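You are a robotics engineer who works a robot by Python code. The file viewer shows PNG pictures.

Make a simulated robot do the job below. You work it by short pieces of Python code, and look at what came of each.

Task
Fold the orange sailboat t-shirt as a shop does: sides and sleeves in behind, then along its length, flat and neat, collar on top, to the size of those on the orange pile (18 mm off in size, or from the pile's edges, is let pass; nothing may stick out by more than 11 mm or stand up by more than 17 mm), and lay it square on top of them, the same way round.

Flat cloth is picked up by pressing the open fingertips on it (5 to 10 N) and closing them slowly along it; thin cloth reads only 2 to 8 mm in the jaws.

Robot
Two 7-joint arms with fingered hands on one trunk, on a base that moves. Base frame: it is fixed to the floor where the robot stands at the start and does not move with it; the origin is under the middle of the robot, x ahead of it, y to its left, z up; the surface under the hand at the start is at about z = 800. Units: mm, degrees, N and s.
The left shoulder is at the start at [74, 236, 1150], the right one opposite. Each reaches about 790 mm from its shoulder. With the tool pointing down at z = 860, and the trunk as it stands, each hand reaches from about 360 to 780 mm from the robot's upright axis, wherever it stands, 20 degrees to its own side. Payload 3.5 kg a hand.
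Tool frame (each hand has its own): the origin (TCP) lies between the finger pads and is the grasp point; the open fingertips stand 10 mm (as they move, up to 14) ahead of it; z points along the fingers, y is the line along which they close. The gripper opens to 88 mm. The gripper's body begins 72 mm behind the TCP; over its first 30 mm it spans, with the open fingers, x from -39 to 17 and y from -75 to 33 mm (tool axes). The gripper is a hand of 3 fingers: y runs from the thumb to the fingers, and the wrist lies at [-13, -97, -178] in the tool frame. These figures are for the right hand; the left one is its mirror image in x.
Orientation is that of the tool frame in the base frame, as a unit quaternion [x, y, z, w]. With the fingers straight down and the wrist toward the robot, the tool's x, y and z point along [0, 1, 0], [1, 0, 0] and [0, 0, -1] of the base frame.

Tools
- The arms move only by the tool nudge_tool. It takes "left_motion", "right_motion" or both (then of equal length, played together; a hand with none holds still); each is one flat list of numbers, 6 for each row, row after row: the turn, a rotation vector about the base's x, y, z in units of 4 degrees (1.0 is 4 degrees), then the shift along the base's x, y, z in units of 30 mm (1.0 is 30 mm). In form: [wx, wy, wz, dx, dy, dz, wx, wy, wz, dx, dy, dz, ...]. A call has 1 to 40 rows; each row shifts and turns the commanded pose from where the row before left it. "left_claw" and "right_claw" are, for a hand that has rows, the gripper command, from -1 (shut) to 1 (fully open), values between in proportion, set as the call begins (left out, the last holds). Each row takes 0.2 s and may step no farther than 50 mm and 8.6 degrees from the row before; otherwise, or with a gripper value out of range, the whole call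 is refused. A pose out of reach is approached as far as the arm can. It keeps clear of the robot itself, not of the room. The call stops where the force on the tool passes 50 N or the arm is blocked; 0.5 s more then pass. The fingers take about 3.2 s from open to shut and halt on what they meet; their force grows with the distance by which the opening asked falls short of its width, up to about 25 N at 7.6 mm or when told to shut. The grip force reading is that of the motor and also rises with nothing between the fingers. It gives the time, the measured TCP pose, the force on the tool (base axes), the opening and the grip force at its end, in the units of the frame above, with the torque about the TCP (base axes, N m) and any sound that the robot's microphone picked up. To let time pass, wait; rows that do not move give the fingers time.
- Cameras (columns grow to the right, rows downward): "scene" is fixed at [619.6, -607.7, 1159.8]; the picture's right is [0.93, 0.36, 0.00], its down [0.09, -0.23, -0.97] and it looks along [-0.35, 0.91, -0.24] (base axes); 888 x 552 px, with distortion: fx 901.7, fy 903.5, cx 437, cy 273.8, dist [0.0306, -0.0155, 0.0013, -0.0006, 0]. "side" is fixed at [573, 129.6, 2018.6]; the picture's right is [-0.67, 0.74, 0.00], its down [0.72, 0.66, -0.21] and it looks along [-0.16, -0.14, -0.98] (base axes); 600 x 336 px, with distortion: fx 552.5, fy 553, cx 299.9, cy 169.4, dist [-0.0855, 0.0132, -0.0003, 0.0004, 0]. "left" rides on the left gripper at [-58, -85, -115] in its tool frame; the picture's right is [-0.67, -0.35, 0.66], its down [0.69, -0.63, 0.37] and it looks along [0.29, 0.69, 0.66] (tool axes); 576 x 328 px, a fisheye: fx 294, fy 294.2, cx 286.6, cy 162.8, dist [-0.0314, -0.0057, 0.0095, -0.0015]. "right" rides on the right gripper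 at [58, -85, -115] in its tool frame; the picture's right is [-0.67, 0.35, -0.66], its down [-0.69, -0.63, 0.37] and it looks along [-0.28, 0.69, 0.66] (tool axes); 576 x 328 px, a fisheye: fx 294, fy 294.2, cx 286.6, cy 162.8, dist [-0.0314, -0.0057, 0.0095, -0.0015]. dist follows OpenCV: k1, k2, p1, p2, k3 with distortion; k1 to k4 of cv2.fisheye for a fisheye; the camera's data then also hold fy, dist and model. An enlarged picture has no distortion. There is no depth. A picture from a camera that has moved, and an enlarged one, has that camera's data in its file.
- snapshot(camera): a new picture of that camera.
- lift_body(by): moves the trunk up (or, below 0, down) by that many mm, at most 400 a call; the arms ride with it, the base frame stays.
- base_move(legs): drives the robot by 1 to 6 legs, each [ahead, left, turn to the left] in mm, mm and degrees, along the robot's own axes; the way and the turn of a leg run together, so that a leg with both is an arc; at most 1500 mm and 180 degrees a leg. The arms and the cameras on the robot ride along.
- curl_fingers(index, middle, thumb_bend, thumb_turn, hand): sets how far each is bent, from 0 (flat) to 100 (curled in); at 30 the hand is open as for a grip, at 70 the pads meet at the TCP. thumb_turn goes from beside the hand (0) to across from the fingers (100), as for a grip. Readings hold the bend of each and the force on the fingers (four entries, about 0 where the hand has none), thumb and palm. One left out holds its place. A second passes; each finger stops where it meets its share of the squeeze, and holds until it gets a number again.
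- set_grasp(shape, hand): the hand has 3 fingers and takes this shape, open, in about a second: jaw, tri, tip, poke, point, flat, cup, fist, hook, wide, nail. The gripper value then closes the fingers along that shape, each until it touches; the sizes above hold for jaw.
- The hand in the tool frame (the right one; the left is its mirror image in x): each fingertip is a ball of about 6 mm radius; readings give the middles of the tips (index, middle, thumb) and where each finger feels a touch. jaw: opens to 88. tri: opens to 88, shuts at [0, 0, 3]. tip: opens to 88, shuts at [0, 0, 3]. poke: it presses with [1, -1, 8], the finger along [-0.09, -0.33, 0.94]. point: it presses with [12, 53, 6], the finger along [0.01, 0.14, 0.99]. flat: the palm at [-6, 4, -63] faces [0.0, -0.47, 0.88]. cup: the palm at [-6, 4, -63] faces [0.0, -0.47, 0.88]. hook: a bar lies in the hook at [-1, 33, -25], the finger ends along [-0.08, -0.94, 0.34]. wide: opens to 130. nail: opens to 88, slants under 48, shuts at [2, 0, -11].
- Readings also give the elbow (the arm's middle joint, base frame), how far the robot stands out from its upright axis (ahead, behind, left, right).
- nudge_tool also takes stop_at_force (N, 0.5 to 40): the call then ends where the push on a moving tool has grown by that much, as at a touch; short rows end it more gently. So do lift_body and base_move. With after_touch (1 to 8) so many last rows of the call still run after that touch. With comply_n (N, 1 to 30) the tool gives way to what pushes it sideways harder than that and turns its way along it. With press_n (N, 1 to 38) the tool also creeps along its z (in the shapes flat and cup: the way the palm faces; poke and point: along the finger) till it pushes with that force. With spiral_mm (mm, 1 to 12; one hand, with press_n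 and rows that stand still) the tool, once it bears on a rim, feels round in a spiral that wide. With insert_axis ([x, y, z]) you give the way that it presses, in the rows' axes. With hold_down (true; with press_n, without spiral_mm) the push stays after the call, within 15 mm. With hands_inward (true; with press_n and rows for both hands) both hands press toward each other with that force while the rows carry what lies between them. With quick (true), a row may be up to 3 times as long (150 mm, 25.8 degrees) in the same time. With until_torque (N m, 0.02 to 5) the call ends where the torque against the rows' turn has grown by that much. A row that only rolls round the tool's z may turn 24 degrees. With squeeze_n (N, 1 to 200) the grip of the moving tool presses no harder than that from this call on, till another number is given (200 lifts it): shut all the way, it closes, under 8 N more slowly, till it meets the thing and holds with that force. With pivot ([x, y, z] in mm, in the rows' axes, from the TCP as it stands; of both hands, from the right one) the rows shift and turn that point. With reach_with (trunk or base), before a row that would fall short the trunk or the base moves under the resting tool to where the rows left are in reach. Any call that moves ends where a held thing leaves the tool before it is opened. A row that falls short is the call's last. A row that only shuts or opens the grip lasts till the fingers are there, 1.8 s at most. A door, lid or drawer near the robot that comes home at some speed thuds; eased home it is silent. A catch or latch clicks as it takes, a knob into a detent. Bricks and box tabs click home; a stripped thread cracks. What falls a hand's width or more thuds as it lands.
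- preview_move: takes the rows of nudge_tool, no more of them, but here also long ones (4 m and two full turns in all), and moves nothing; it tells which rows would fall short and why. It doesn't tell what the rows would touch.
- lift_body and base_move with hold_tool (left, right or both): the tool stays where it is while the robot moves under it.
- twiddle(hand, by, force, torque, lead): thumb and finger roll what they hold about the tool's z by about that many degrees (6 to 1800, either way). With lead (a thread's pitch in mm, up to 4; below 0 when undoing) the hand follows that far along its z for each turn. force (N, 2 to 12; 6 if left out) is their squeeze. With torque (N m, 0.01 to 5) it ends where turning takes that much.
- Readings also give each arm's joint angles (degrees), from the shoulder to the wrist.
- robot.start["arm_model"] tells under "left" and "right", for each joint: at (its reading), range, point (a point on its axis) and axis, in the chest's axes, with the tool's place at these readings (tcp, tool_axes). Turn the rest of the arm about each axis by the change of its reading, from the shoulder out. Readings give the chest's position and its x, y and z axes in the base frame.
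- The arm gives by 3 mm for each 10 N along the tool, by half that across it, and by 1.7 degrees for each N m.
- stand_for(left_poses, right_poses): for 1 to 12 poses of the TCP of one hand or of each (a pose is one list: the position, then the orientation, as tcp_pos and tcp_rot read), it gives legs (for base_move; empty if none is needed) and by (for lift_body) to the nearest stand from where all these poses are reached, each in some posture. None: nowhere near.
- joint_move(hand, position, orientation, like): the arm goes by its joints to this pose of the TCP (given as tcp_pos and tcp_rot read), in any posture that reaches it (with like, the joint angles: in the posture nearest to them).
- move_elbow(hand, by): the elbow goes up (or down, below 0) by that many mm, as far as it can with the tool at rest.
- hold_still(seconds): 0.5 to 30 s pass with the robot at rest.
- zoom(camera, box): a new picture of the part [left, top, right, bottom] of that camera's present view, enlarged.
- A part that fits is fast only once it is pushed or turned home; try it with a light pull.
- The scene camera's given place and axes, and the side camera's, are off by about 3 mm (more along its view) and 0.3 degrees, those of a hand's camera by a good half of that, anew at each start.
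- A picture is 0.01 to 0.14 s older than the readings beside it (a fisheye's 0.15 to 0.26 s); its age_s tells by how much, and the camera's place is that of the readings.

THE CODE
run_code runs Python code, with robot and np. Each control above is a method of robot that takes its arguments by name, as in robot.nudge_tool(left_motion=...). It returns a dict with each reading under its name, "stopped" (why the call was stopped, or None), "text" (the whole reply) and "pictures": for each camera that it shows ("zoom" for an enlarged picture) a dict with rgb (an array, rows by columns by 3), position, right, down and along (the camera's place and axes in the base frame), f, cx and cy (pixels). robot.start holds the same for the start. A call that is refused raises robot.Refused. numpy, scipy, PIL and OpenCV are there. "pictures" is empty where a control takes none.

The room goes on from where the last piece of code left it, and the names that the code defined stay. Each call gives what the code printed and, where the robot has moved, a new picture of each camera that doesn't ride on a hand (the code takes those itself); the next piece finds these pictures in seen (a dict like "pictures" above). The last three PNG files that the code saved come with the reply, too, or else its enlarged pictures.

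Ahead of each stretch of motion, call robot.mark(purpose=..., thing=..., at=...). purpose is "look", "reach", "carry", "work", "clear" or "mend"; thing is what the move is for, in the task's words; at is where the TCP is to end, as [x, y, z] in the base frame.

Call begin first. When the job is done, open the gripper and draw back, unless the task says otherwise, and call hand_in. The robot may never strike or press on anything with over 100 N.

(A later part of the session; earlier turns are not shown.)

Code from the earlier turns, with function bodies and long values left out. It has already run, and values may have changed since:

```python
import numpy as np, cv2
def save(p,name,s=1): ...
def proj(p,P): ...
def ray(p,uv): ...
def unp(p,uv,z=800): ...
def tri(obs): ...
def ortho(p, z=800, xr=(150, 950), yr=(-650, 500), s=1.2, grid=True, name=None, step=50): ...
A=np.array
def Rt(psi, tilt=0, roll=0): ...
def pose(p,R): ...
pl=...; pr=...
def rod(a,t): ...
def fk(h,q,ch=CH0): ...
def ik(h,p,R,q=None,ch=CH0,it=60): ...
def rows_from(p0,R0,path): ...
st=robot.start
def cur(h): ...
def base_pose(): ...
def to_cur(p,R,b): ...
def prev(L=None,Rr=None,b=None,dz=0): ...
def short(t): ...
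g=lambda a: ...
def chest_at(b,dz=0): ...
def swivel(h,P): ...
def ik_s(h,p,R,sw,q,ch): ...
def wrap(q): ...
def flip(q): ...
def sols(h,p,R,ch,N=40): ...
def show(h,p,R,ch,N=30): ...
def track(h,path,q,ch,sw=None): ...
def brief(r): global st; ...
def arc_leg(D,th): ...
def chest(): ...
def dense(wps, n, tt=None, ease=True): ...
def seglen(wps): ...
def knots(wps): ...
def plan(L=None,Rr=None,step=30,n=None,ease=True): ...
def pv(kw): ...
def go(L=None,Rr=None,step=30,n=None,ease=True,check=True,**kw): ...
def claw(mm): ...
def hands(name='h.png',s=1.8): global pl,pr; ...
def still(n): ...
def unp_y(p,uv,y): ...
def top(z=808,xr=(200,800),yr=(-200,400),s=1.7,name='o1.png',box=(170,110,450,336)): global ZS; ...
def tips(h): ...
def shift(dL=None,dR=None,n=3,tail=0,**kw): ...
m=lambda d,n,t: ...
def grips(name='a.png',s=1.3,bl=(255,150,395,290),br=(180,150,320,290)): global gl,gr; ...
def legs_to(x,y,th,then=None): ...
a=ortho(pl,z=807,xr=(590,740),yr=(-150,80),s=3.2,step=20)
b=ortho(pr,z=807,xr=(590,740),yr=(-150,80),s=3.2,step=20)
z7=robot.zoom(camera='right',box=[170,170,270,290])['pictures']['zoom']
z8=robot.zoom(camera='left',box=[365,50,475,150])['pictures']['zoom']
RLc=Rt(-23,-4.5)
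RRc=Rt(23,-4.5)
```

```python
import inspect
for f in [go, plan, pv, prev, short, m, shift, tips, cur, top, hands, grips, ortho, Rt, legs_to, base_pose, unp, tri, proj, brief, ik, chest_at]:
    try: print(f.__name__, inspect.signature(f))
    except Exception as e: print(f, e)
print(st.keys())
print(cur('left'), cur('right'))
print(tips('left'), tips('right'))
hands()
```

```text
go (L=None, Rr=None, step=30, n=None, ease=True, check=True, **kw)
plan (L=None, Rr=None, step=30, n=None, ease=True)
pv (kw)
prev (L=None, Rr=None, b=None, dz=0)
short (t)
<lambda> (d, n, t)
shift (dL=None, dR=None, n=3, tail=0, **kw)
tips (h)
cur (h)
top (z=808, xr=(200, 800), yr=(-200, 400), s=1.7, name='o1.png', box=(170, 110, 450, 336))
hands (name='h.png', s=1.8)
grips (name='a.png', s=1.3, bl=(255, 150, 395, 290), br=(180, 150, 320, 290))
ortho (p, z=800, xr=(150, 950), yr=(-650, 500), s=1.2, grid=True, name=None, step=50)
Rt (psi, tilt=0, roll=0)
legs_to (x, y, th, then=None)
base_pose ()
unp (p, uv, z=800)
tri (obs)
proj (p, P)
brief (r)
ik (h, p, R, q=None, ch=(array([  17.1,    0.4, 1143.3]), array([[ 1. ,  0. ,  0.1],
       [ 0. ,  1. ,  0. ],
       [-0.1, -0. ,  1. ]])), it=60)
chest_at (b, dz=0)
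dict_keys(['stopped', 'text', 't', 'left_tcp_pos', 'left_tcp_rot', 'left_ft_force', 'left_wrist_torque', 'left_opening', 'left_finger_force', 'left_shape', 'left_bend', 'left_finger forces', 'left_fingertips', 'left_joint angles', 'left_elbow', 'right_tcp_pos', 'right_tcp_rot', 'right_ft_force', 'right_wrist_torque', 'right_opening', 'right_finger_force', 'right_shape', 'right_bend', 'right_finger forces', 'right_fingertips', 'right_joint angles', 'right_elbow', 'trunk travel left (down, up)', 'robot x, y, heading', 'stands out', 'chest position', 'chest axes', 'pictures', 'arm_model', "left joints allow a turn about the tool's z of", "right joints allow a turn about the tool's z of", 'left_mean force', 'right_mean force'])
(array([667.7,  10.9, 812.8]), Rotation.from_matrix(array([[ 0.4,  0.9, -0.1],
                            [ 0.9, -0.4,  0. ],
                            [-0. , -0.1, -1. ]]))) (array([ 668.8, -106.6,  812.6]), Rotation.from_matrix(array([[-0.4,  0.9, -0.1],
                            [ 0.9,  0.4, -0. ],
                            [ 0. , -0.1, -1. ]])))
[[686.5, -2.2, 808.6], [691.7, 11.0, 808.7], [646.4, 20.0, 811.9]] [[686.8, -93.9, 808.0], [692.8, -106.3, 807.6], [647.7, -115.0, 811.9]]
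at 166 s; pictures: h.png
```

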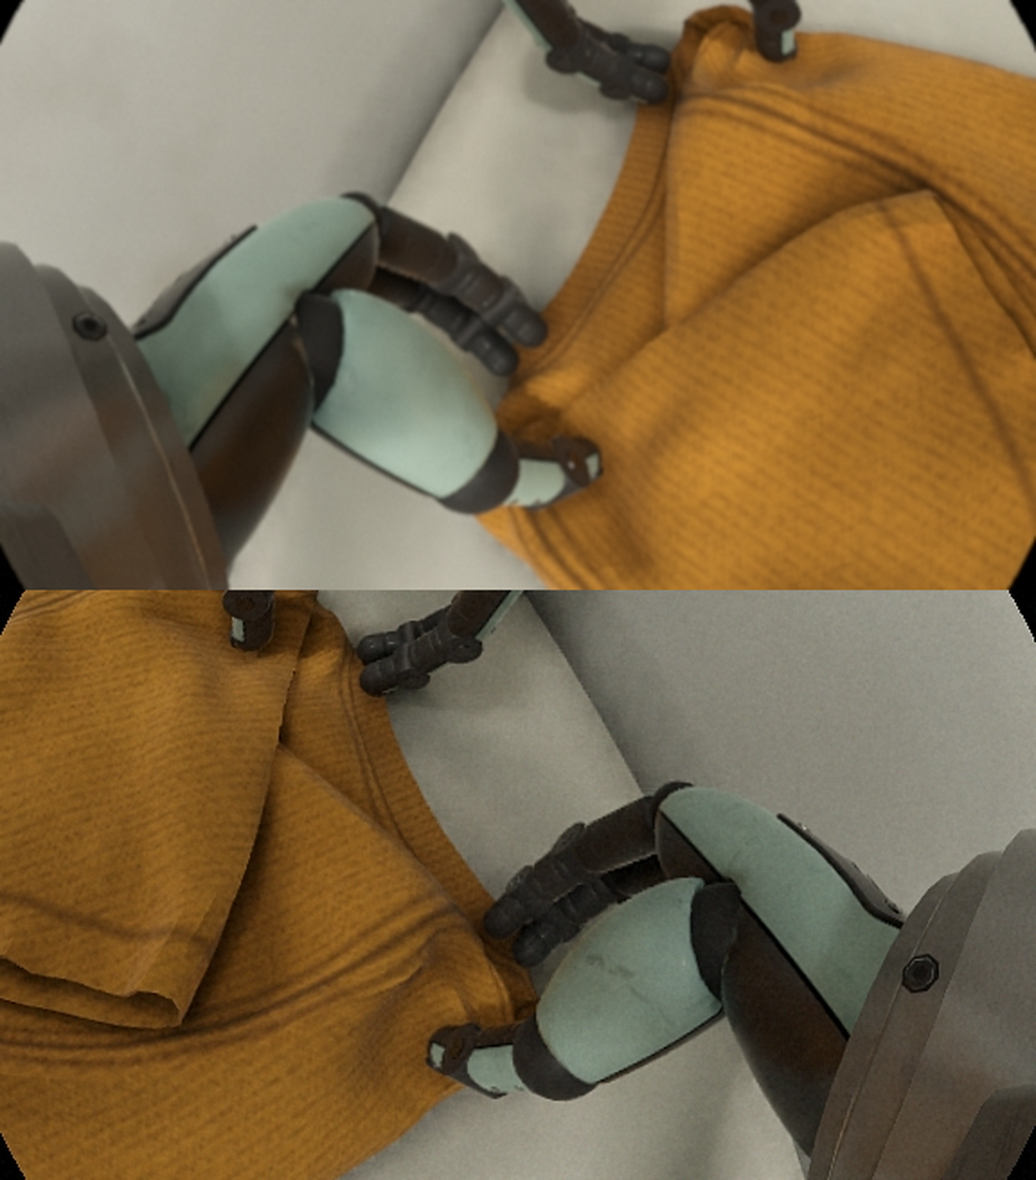

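```python
r=robot.nudge_tool(left_motion=m([-10,4,0],5,4),right_motion=m([-10,-4,0],5,4),press_n=7.5,left_claw=-1,right_claw=-1)
brief(r)
print(tips('left'), tips('right'))
hands()
```

```text
t 168.8 stopped None base [-5.2, -23.7, -0.8] chest [8.4, -24.9, 1142.5]
  left [656.5, 14.7, 812.9] y [0.92, -0.39, -0.07] z [-0.07, 0.03, -1.0] F [1.3, 1.8, 6.6] open 0.0 grip 25.2 q [80, 24, -73, 50, 80, -55, 42]
  right [658.0, -109.7, 812.7] y [0.92, 0.39, -0.07] z [-0.07, -0.03, -1.0] F [-1.6, 3.8, 8.0] open 0.0 grip 25.1 q [66, 20, -39, 52, 63, -70, 30]
[[657.5, 7.3, 808.2], [663.4, 18.9, 809.1], [650.0, 17.9, 810.8]] [[659.7, -103.0, 807.7], [668.4, -117.4, 807.9], [650.6, -114.0, 808.9]]
at 169 s; pictures: scene, side, h.png
```

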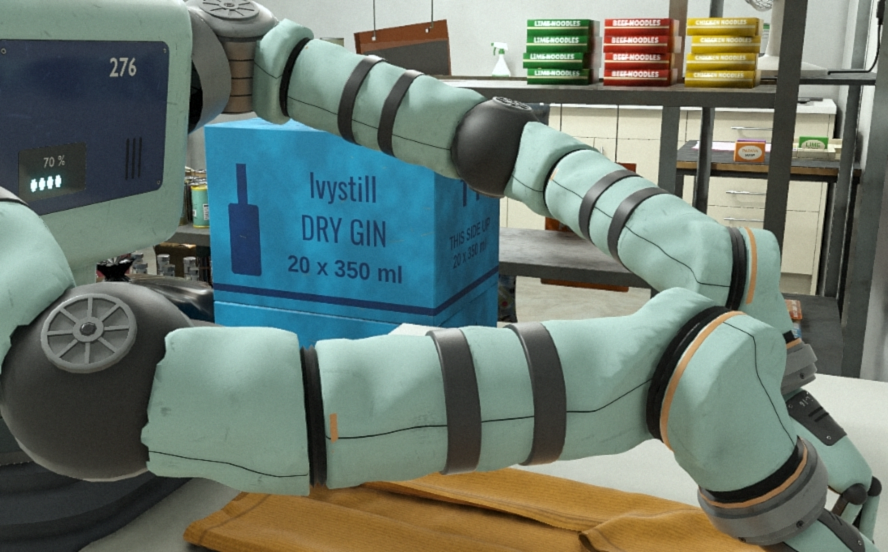

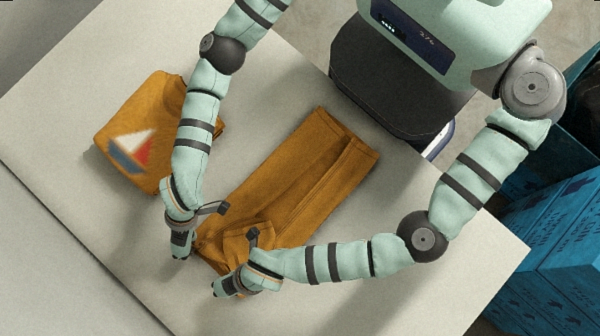

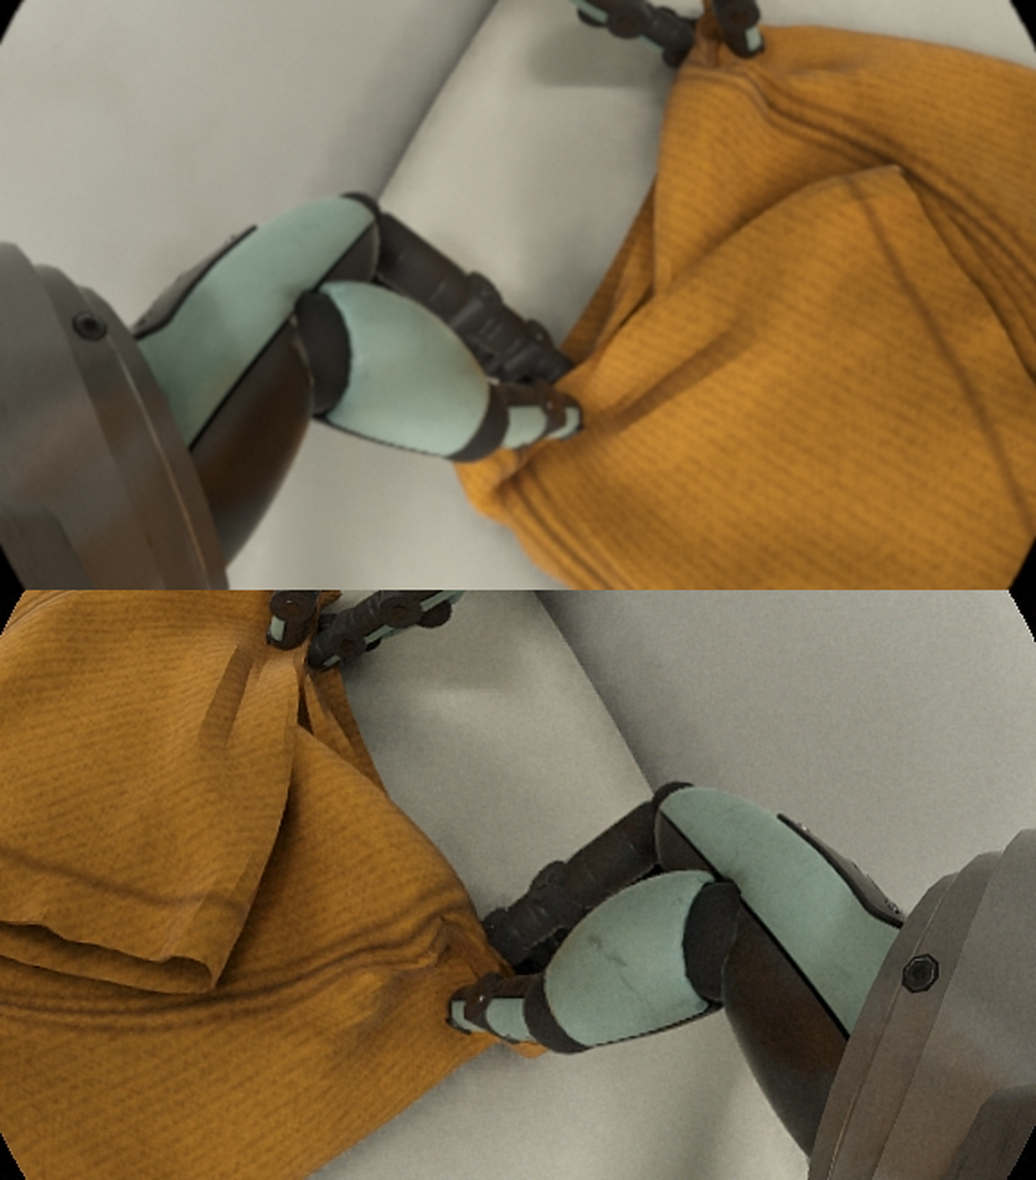

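```python
robot.mark(purpose="work", thing="orange sailboat t-shirt: fold along its length, collar over the hem", at=[225,-35,835])
pL,RL=cur('left'); pR,RR=cur('right')
r=go([(pL+A([-3,2,20]),Rt(-23,-2)),(pL+A([-14,3,58]),Rt(-23,3))],[(pR+A([-3,2,20]),Rt(23,-2)),(pR+A([-14,3,58]),Rt(23,3))],step=12)
hands()
top()
```

```text
t 170.3 stopped None base [-5.2, -23.7, -0.8] chest [10.8, -25.0, 1142.4]
  left [642.6, 18.4, 867.0] y [0.92, -0.39, 0.05] z [0.04, -0.02, -1.0] F [-0.5, 0.6, -1.8] open 0.0 grip 24.6 q [80, 35, -73, 72, 70, -58, 58]
  right [643.7, -107.5, 866.4] y [0.92, 0.39, 0.05] z [0.04, 0.02, -1.0] F [-0.1, 2.7, 1.6] open 0.0 grip 25.4 q [62, 26, -38, 73, 60, -76, 41]
at 170 s; pictures: scene, side, h.png, o1.png
```

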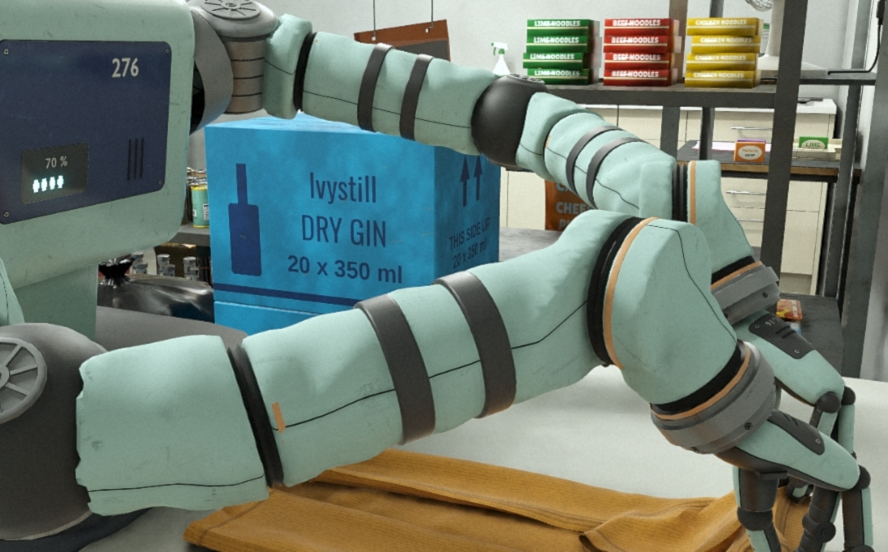

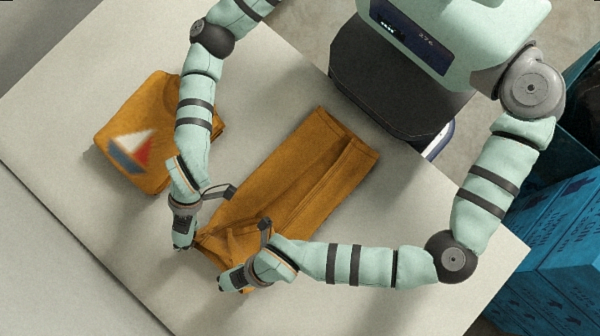

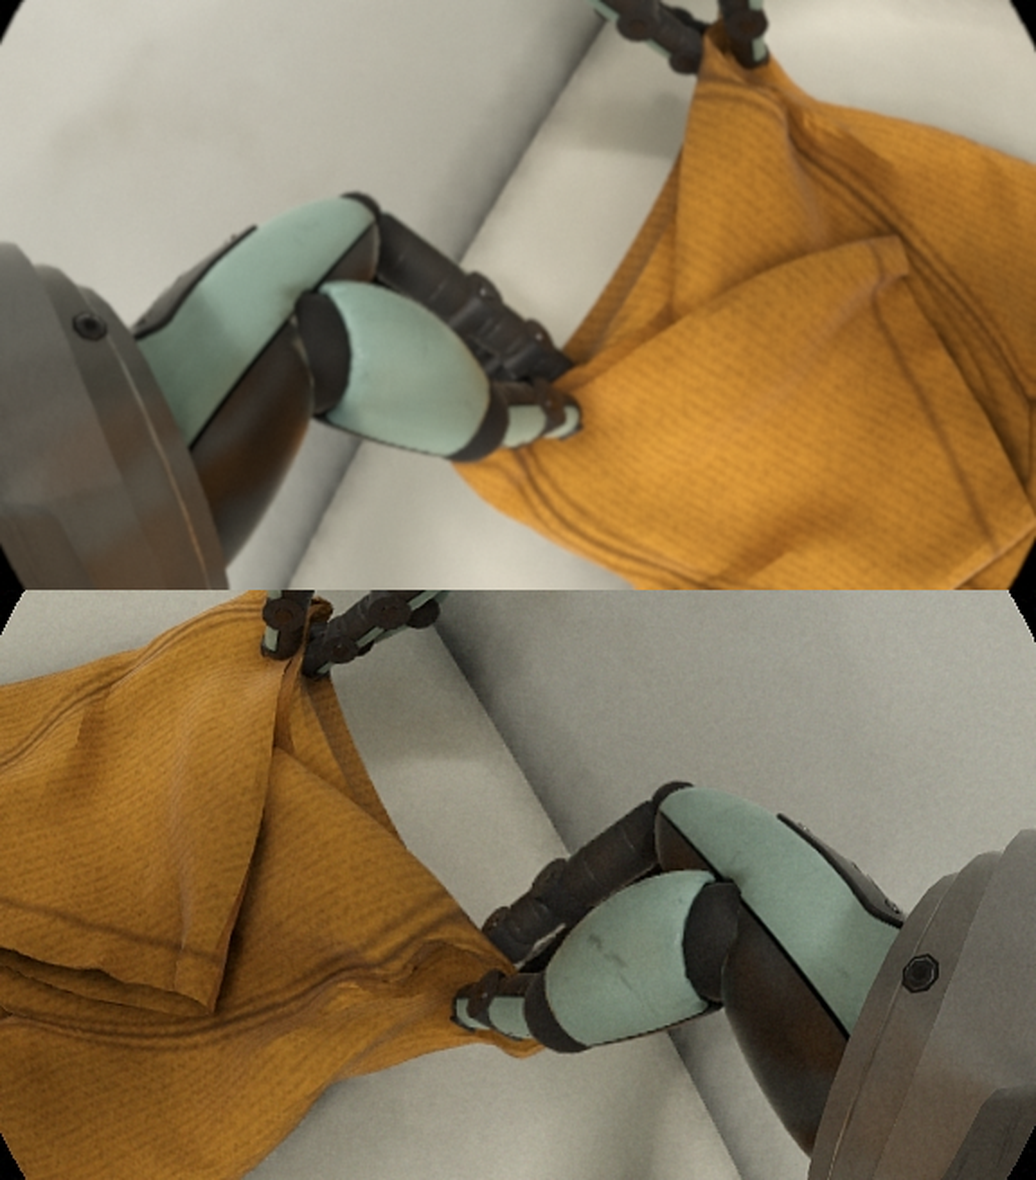

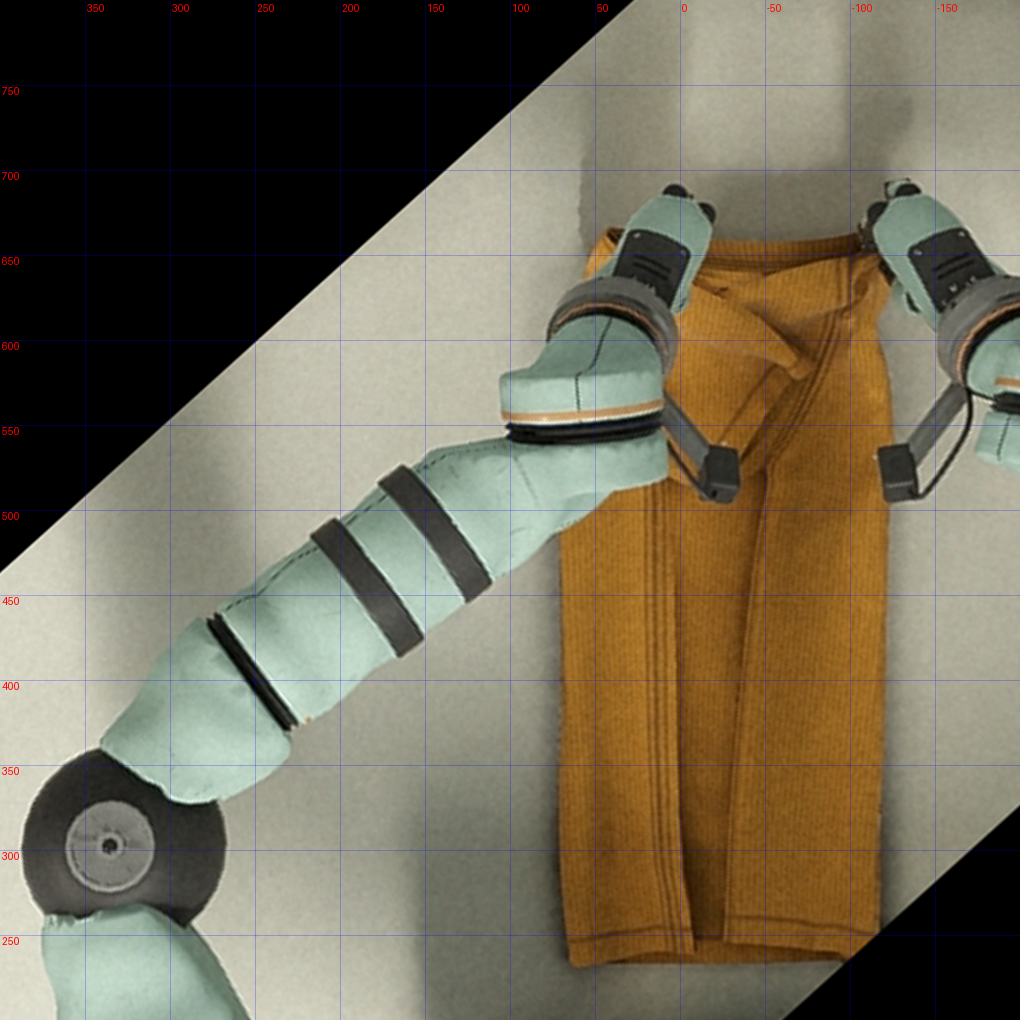

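```python
import dis
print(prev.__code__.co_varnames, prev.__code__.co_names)
print(st['left_elbow'], st['right_elbow'], st['stands out'])
yL,yR=28,-98
def W(pts,h):
    return [(A([x,yL if h=='l' else yR,z]),Rt(-23 if h=='l' else 23,t)) for x,z,t in pts]
up=[(600,945,12),(520,1012,22),(440,1020,28)]
prev(W(up,'l'),W(up,'r'))
up2=[(620,940,12),(585,1000,22)]
prev(W(up2,'l'),W(up2,'r'))
dn=[(410,1010,30),(320,925,35),(223,835,40)]
for bx in (-185,-260,-350):
    print(bx); prev(W(dn,'l'),W(dn,'r'),b=(bx,-22,-0.8))
```

```text
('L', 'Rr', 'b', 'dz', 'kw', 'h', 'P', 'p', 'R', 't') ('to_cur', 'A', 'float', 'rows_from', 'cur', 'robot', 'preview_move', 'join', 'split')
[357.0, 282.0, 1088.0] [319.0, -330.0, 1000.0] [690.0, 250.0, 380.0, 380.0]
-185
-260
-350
at 170 s; pictures: scene, side
```

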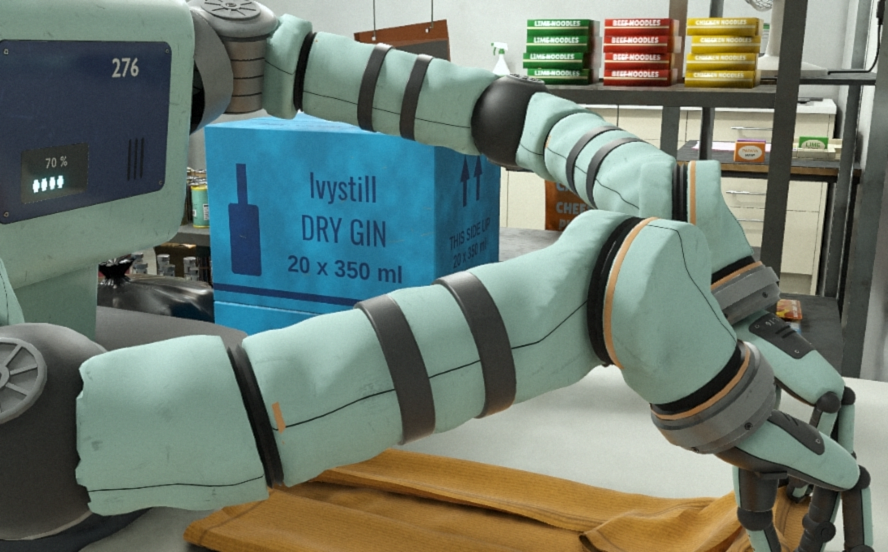

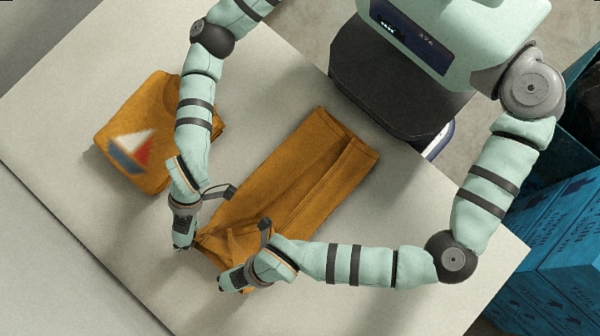

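```python
print(prev(W(up,'l'),W(up,'r')))
print(prev(W(up2,'l'),W(up2,'r')))
for bx in (-185,-260,-350):
    print(bx, prev(W(dn,'l'),W(dn,'r'),b=(bx,-22,-0.8)))
def elb(h,pts,b=None):
    q=A(st[h+'_joint angles'],float)
    out=[]
    for p,R in pts:
        res=ik(h,p,R,q=q,ch=chest_at(b if b is not None else st['robot x, y, heading']))
        out.append(res)
    return out
print(elb('left',W(up,'l')))
```

```text
every row is in reach
every row is in reach
-185 every row is in reach
-260 every row is in reach
-350 every row is in reach
[(array([ 81.5,  47.5, -71.1,  97.7,  60.8, -63.8,  76.3]), np.float64(0.2268603714787283), array([[  52.7,  152.7, 1138.7],
       [  75.3,  214.7, 1151.9],
       [ 152.5,  260.8, 1143.1],
       [ 347.4,  343.3, 1120.3],
       [ 408.9,  270.3, 1111.4],
       [ 483.5,   91.2, 1098.9],
       [ 521.7,   75. , 1062.8]])), (array([ 81.3,  56.7, -67. , 124.1,  54.2, -78.3,  96.5]), np.float64(0.004540651656104646), array([[  52.7,  152.7, 1138.7],
       [  75.3,  214.8, 1151.9],
       [ 145.1,  272. , 1148.6],
       [ 326.5,  382.9, 1140.6],
       [ 363.5,  294.4, 1139.8],
       [ 380.9,  100.8, 1140.6],
       [ 424.3,   82.4, 1112.2]])), (array([  36.2,   11.5,  -22.7,  141. ,   45.2, -119. ,   62. ]), np.float64(0.025950442355631237), array([[  52.7,  152.7, 1138.7],
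       [  65.7,  218.8, 1140.6],
       [ 107.9,  231.2, 1061.8],
       [ 228.8,  244.1,  887.1],
       [ 265.7,  193.2,  959.5],
       [ 289.4,  105.8, 1131.5],
       [ 335.2,   86.3, 1108.2]]))]
at 170 s; pictures: scene, side
```

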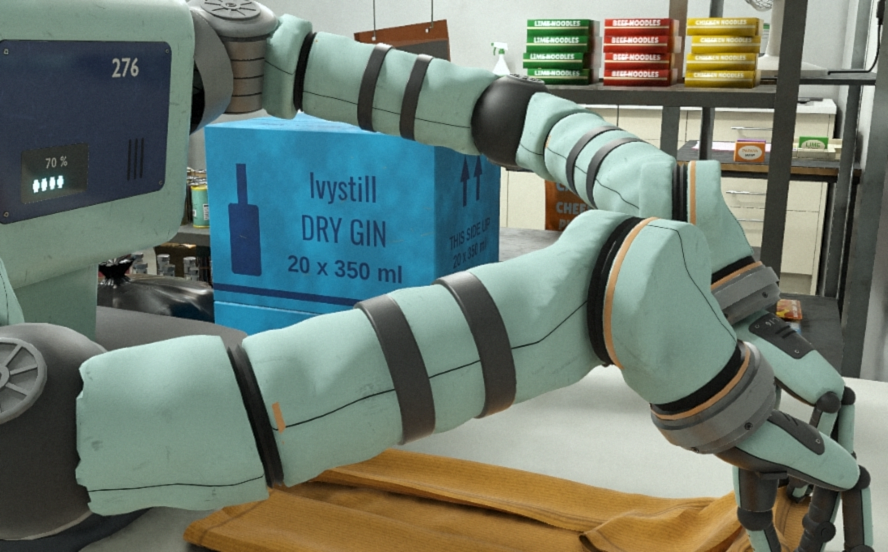

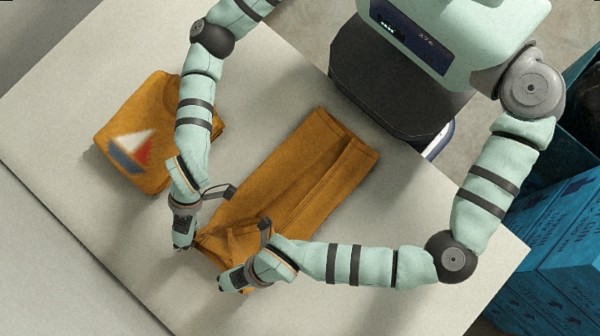

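```python
r=go([(A([612,22,935]),Rt(-23,13)),(A([572,25,1003]),Rt(-23,25))],[(A([612,-104,935]),Rt(23,13)),(A([572,-101,1003]),Rt(23,25))],step=22)
hands('a.png',1.5)
print(st['left_elbow'],st['right_elbow'])
top()
```

```text
t 172.9 stopped None base [-5.2, -23.7, -0.8] chest [9.8, -24.9, 1143.6]
  left [571.9, 24.6, 1002.8] y [0.83, -0.36, 0.42] z [0.39, -0.16, -0.91] F [-0.2, 1.8, -0.5] open 0.0 grip 24.3 q [77, 53, -64, 113, 48, -69, 86]
  right [572.8, -101.0, 1003.5] y [0.83, 0.36, 0.43] z [0.39, 0.17, -0.9] F [-0.3, 3.2, 0.4] open 0.0 grip 25.0 q [53, 35, -30, 113, 50, -83, 59]
[324.0, 370.0, 1116.0] [286.0, -388.0, 987.0]
at 173 s; pictures: scene, side, a.png, o1.png
```

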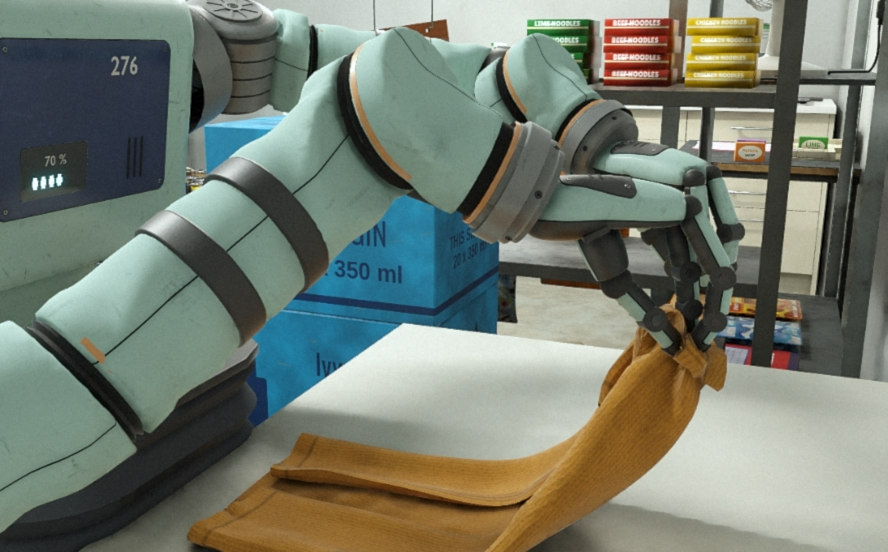

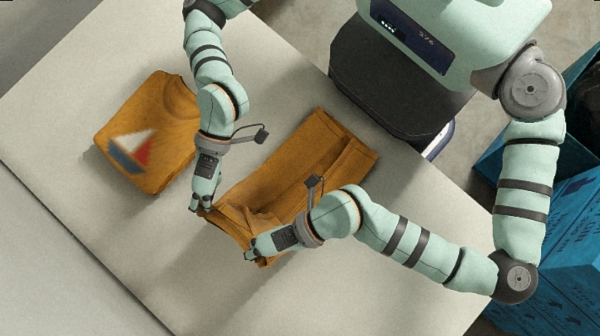

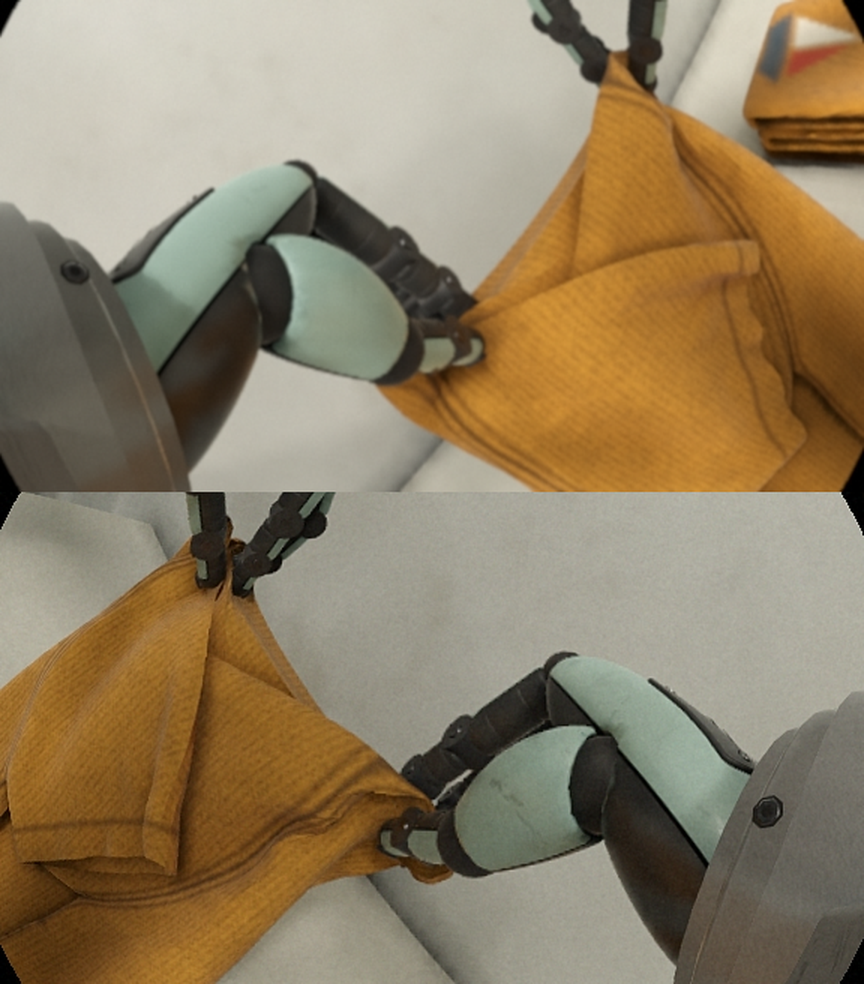

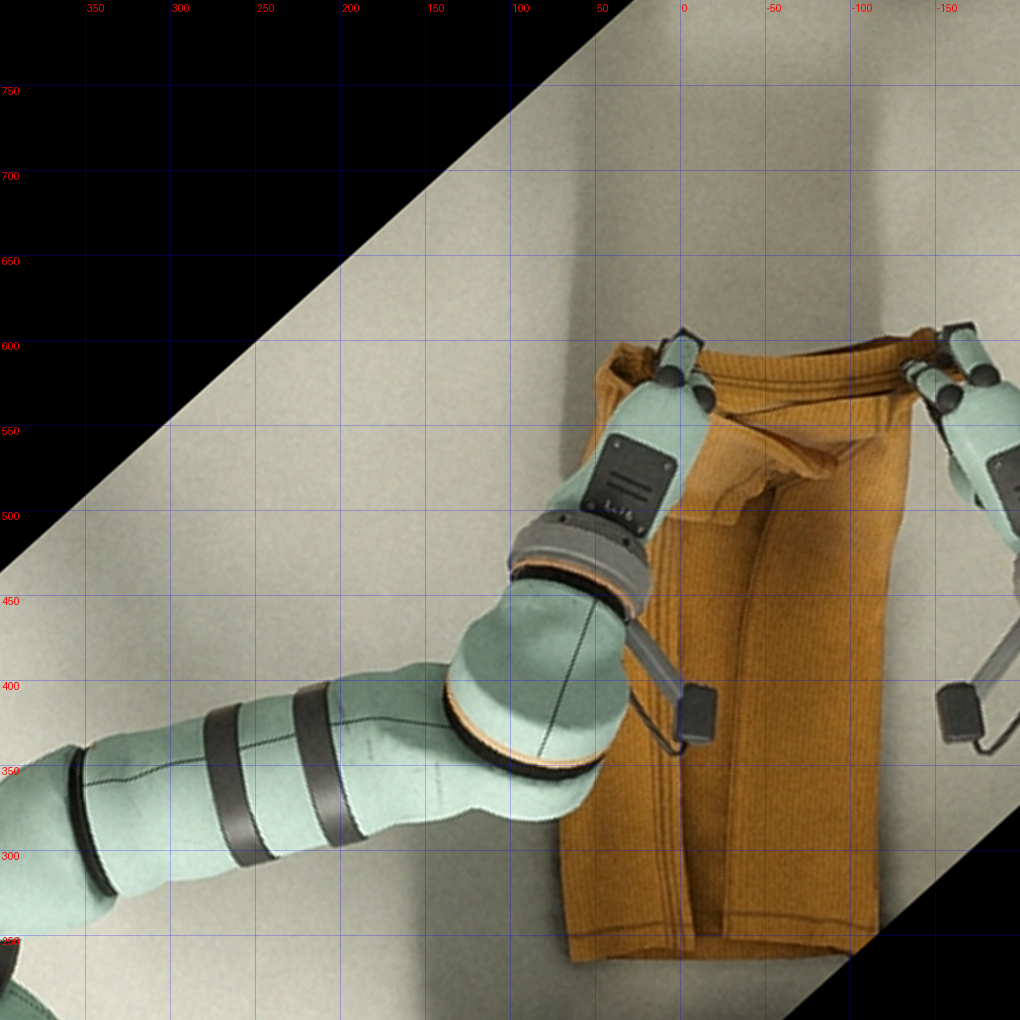

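```python
r=robot.base_move(legs=[[-160,0,0]]); brief(r)
hands('a.png',1.5)
top(xr=(100,700))
z=robot.zoom(camera='scene',box=[150,260,750,552]); save(z['pictures']['zoom'],'b.png',1.2)
```

```text
t 174.9 stopped None base [-172.2, -23.6, -0.4] chest [-152.4, -23.6, 1143.6]
  left [411.0, 25.8, 1002.8] y [0.83, -0.36, 0.42] z [0.39, -0.16, -0.91] F [0.3, 2.0, -0.2] open 0.0 grip 24.7 q [77, 53, -64, 113, 48, -69, 86]
  right [410.6, -99.9, 1003.2] y [0.83, 0.36, 0.43] z [0.39, 0.17, -0.9] F [-3.7, 0.7, 1.0] open 0.0 grip 25.5 q [53, 35, -30, 113, 50, -83, 59]
at 176 s; pictures: scene, side, a.png, o1.png, b.png
```

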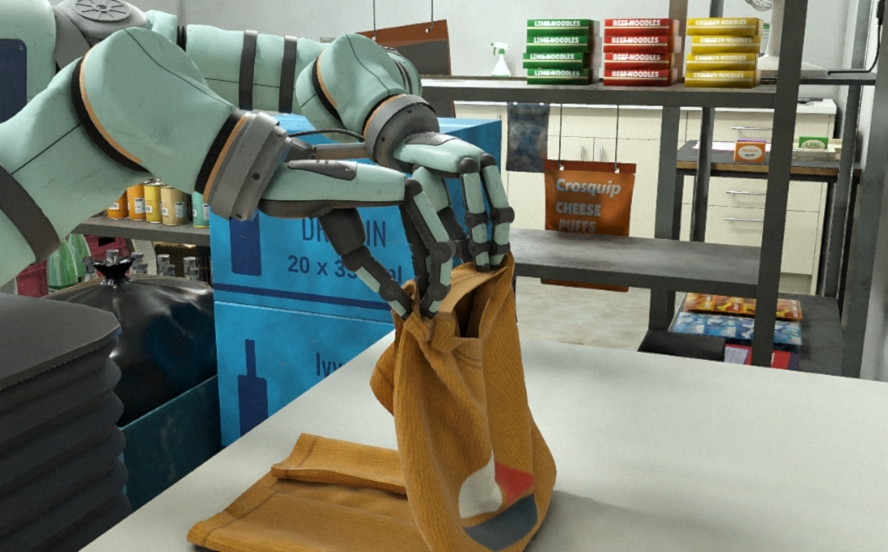

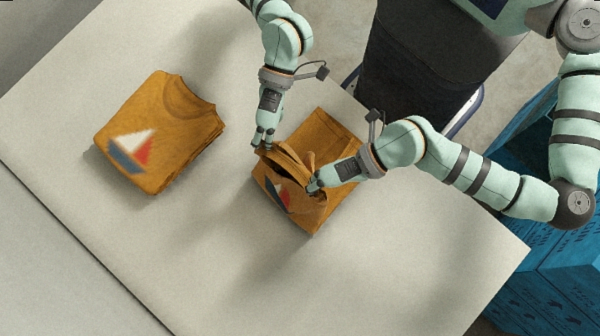

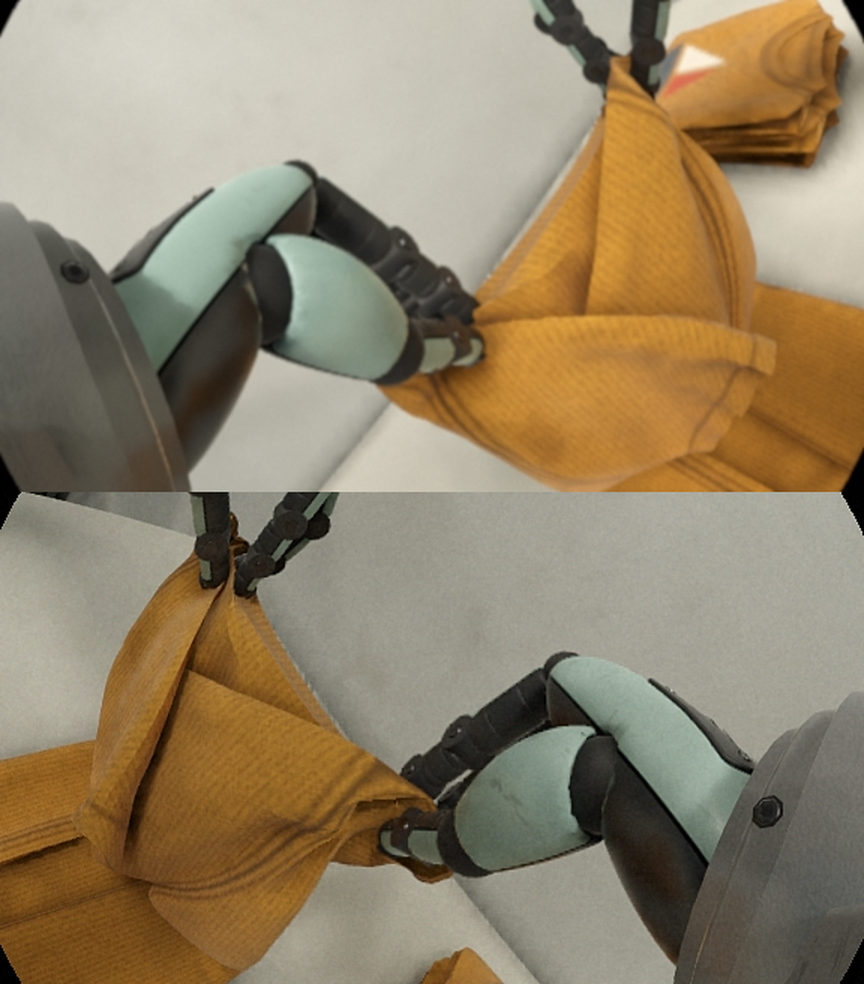

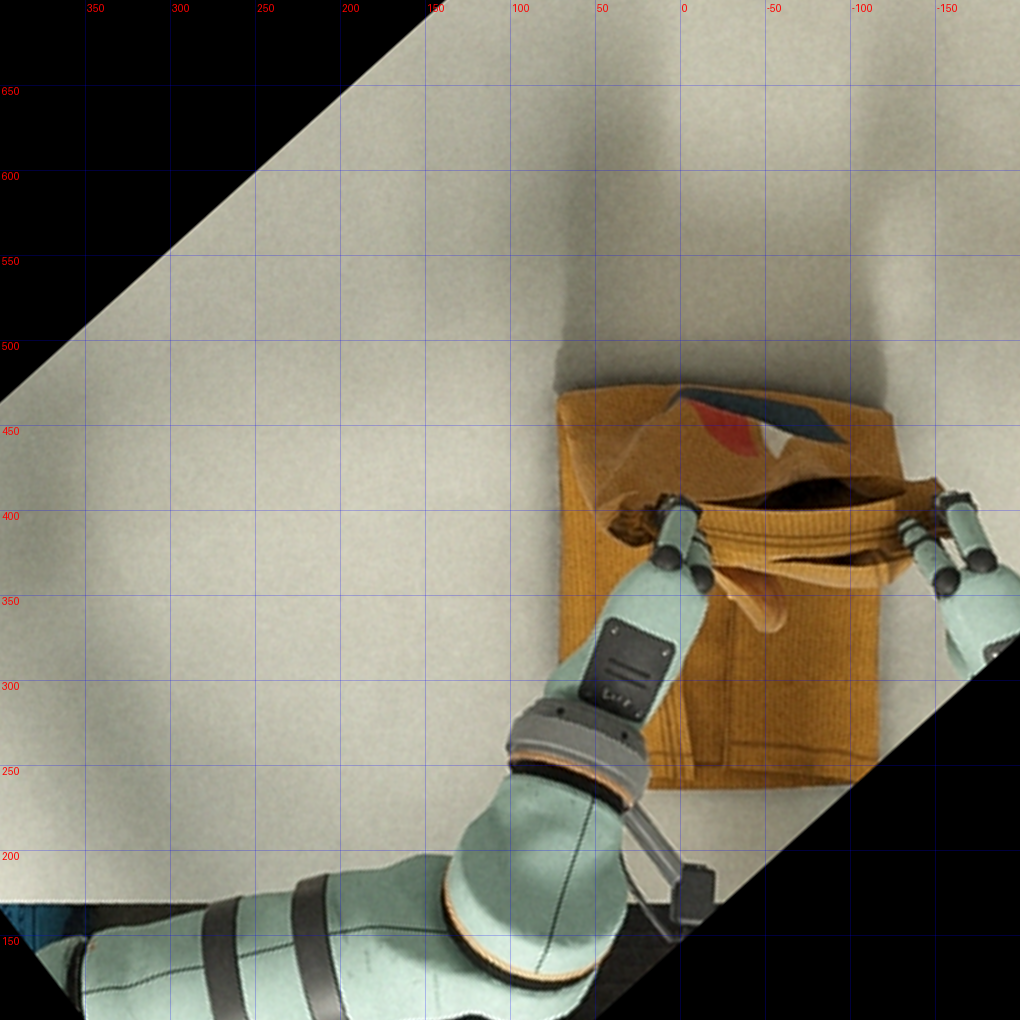

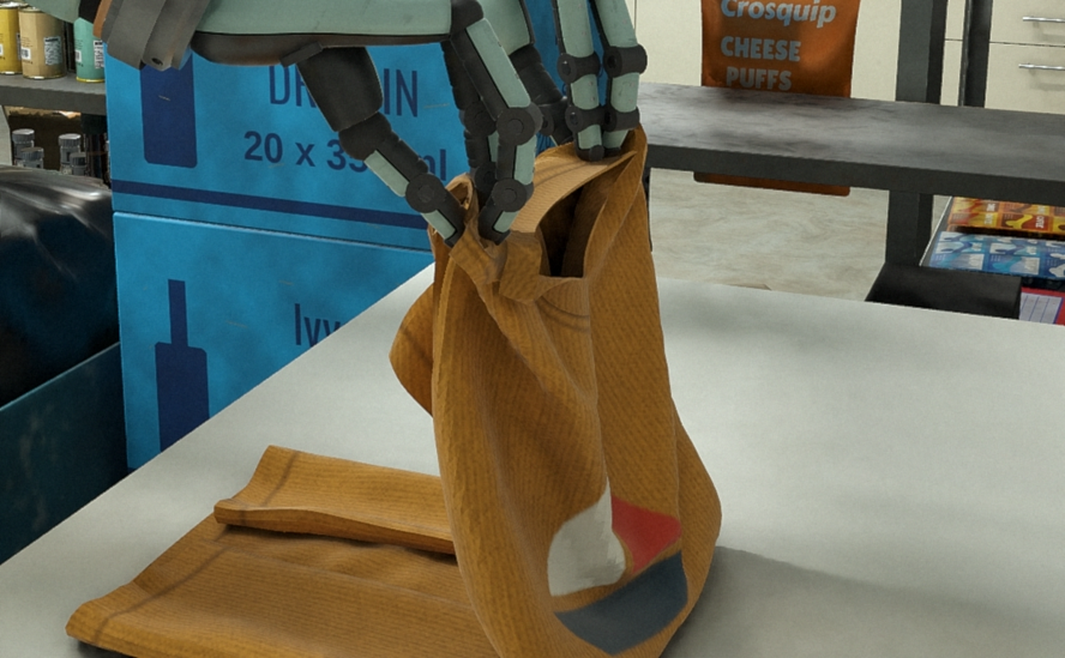

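```python
r=robot.base_move(legs=[[-175,0,0]],hold_tool='both'); brief(r)
print(st['left_elbow'],st['right_elbow'])
yL,yR=29,-97
dn=[(365,955,30),(320,908,36)]
print(prev(W(dn,'l'),W(dn,'r')))
```

```text
t 180.3 stopped None base [-346.3, -21.6, -0.4] chest [-325.7, -22.0, 1143.2]
  left [412.1, 26.9, 1002.9] y [0.83, -0.36, 0.42] z [0.39, -0.16, -0.91] F [-0.5, 0.9, -0.6] open 0.0 grip 24.7 q [89, 34, -69, 58, 64, -38, 46]
  right [411.5, -98.4, 1003.2] y [0.83, 0.36, 0.43] z [0.39, 0.17, -0.9] F [-0.2, 2.9, -0.3] open 0.0 grip 24.9 q [74, 26, -32, 59, 55, -53, 26]
[29.0, 270.0, 1133.0] [13.0, -305.0, 1061.0]
every row is in reach
at 181 s; pictures: scene, side
```

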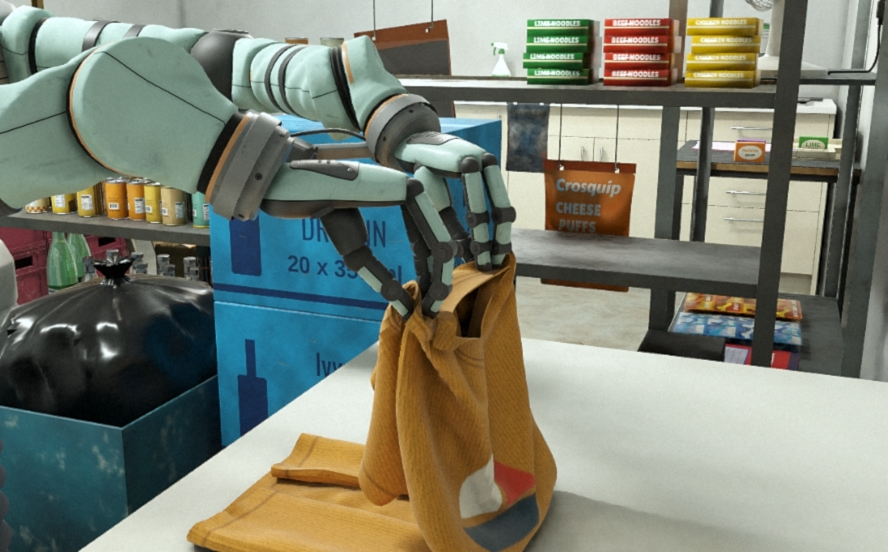

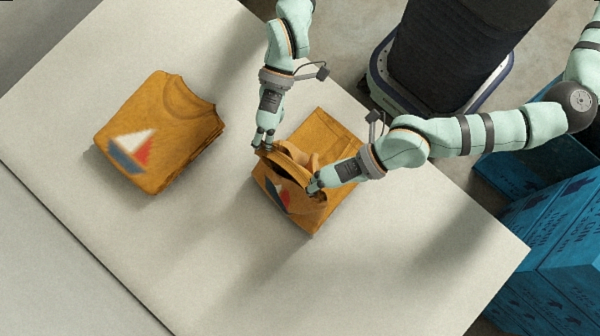

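```python
hands('a.png',1.8)
z=robot.zoom(camera='scene',box=[280,260,620,552]); save(z['pictures']['zoom'],'b.png',1.2); ZC=z['pictures']['zoom']
z=robot.zoom(camera='side',box=[230,90,390,250]); save(z['pictures']['zoom'],'c.png',2); ZD=z['pictures']['zoom']
print(ZC['rgb'].shape, ZD['rgb'].shape)
```

```text
(549, 888, 3) (332, 600, 3)
at 182 s; pictures: a.png, b.png, c.png
```

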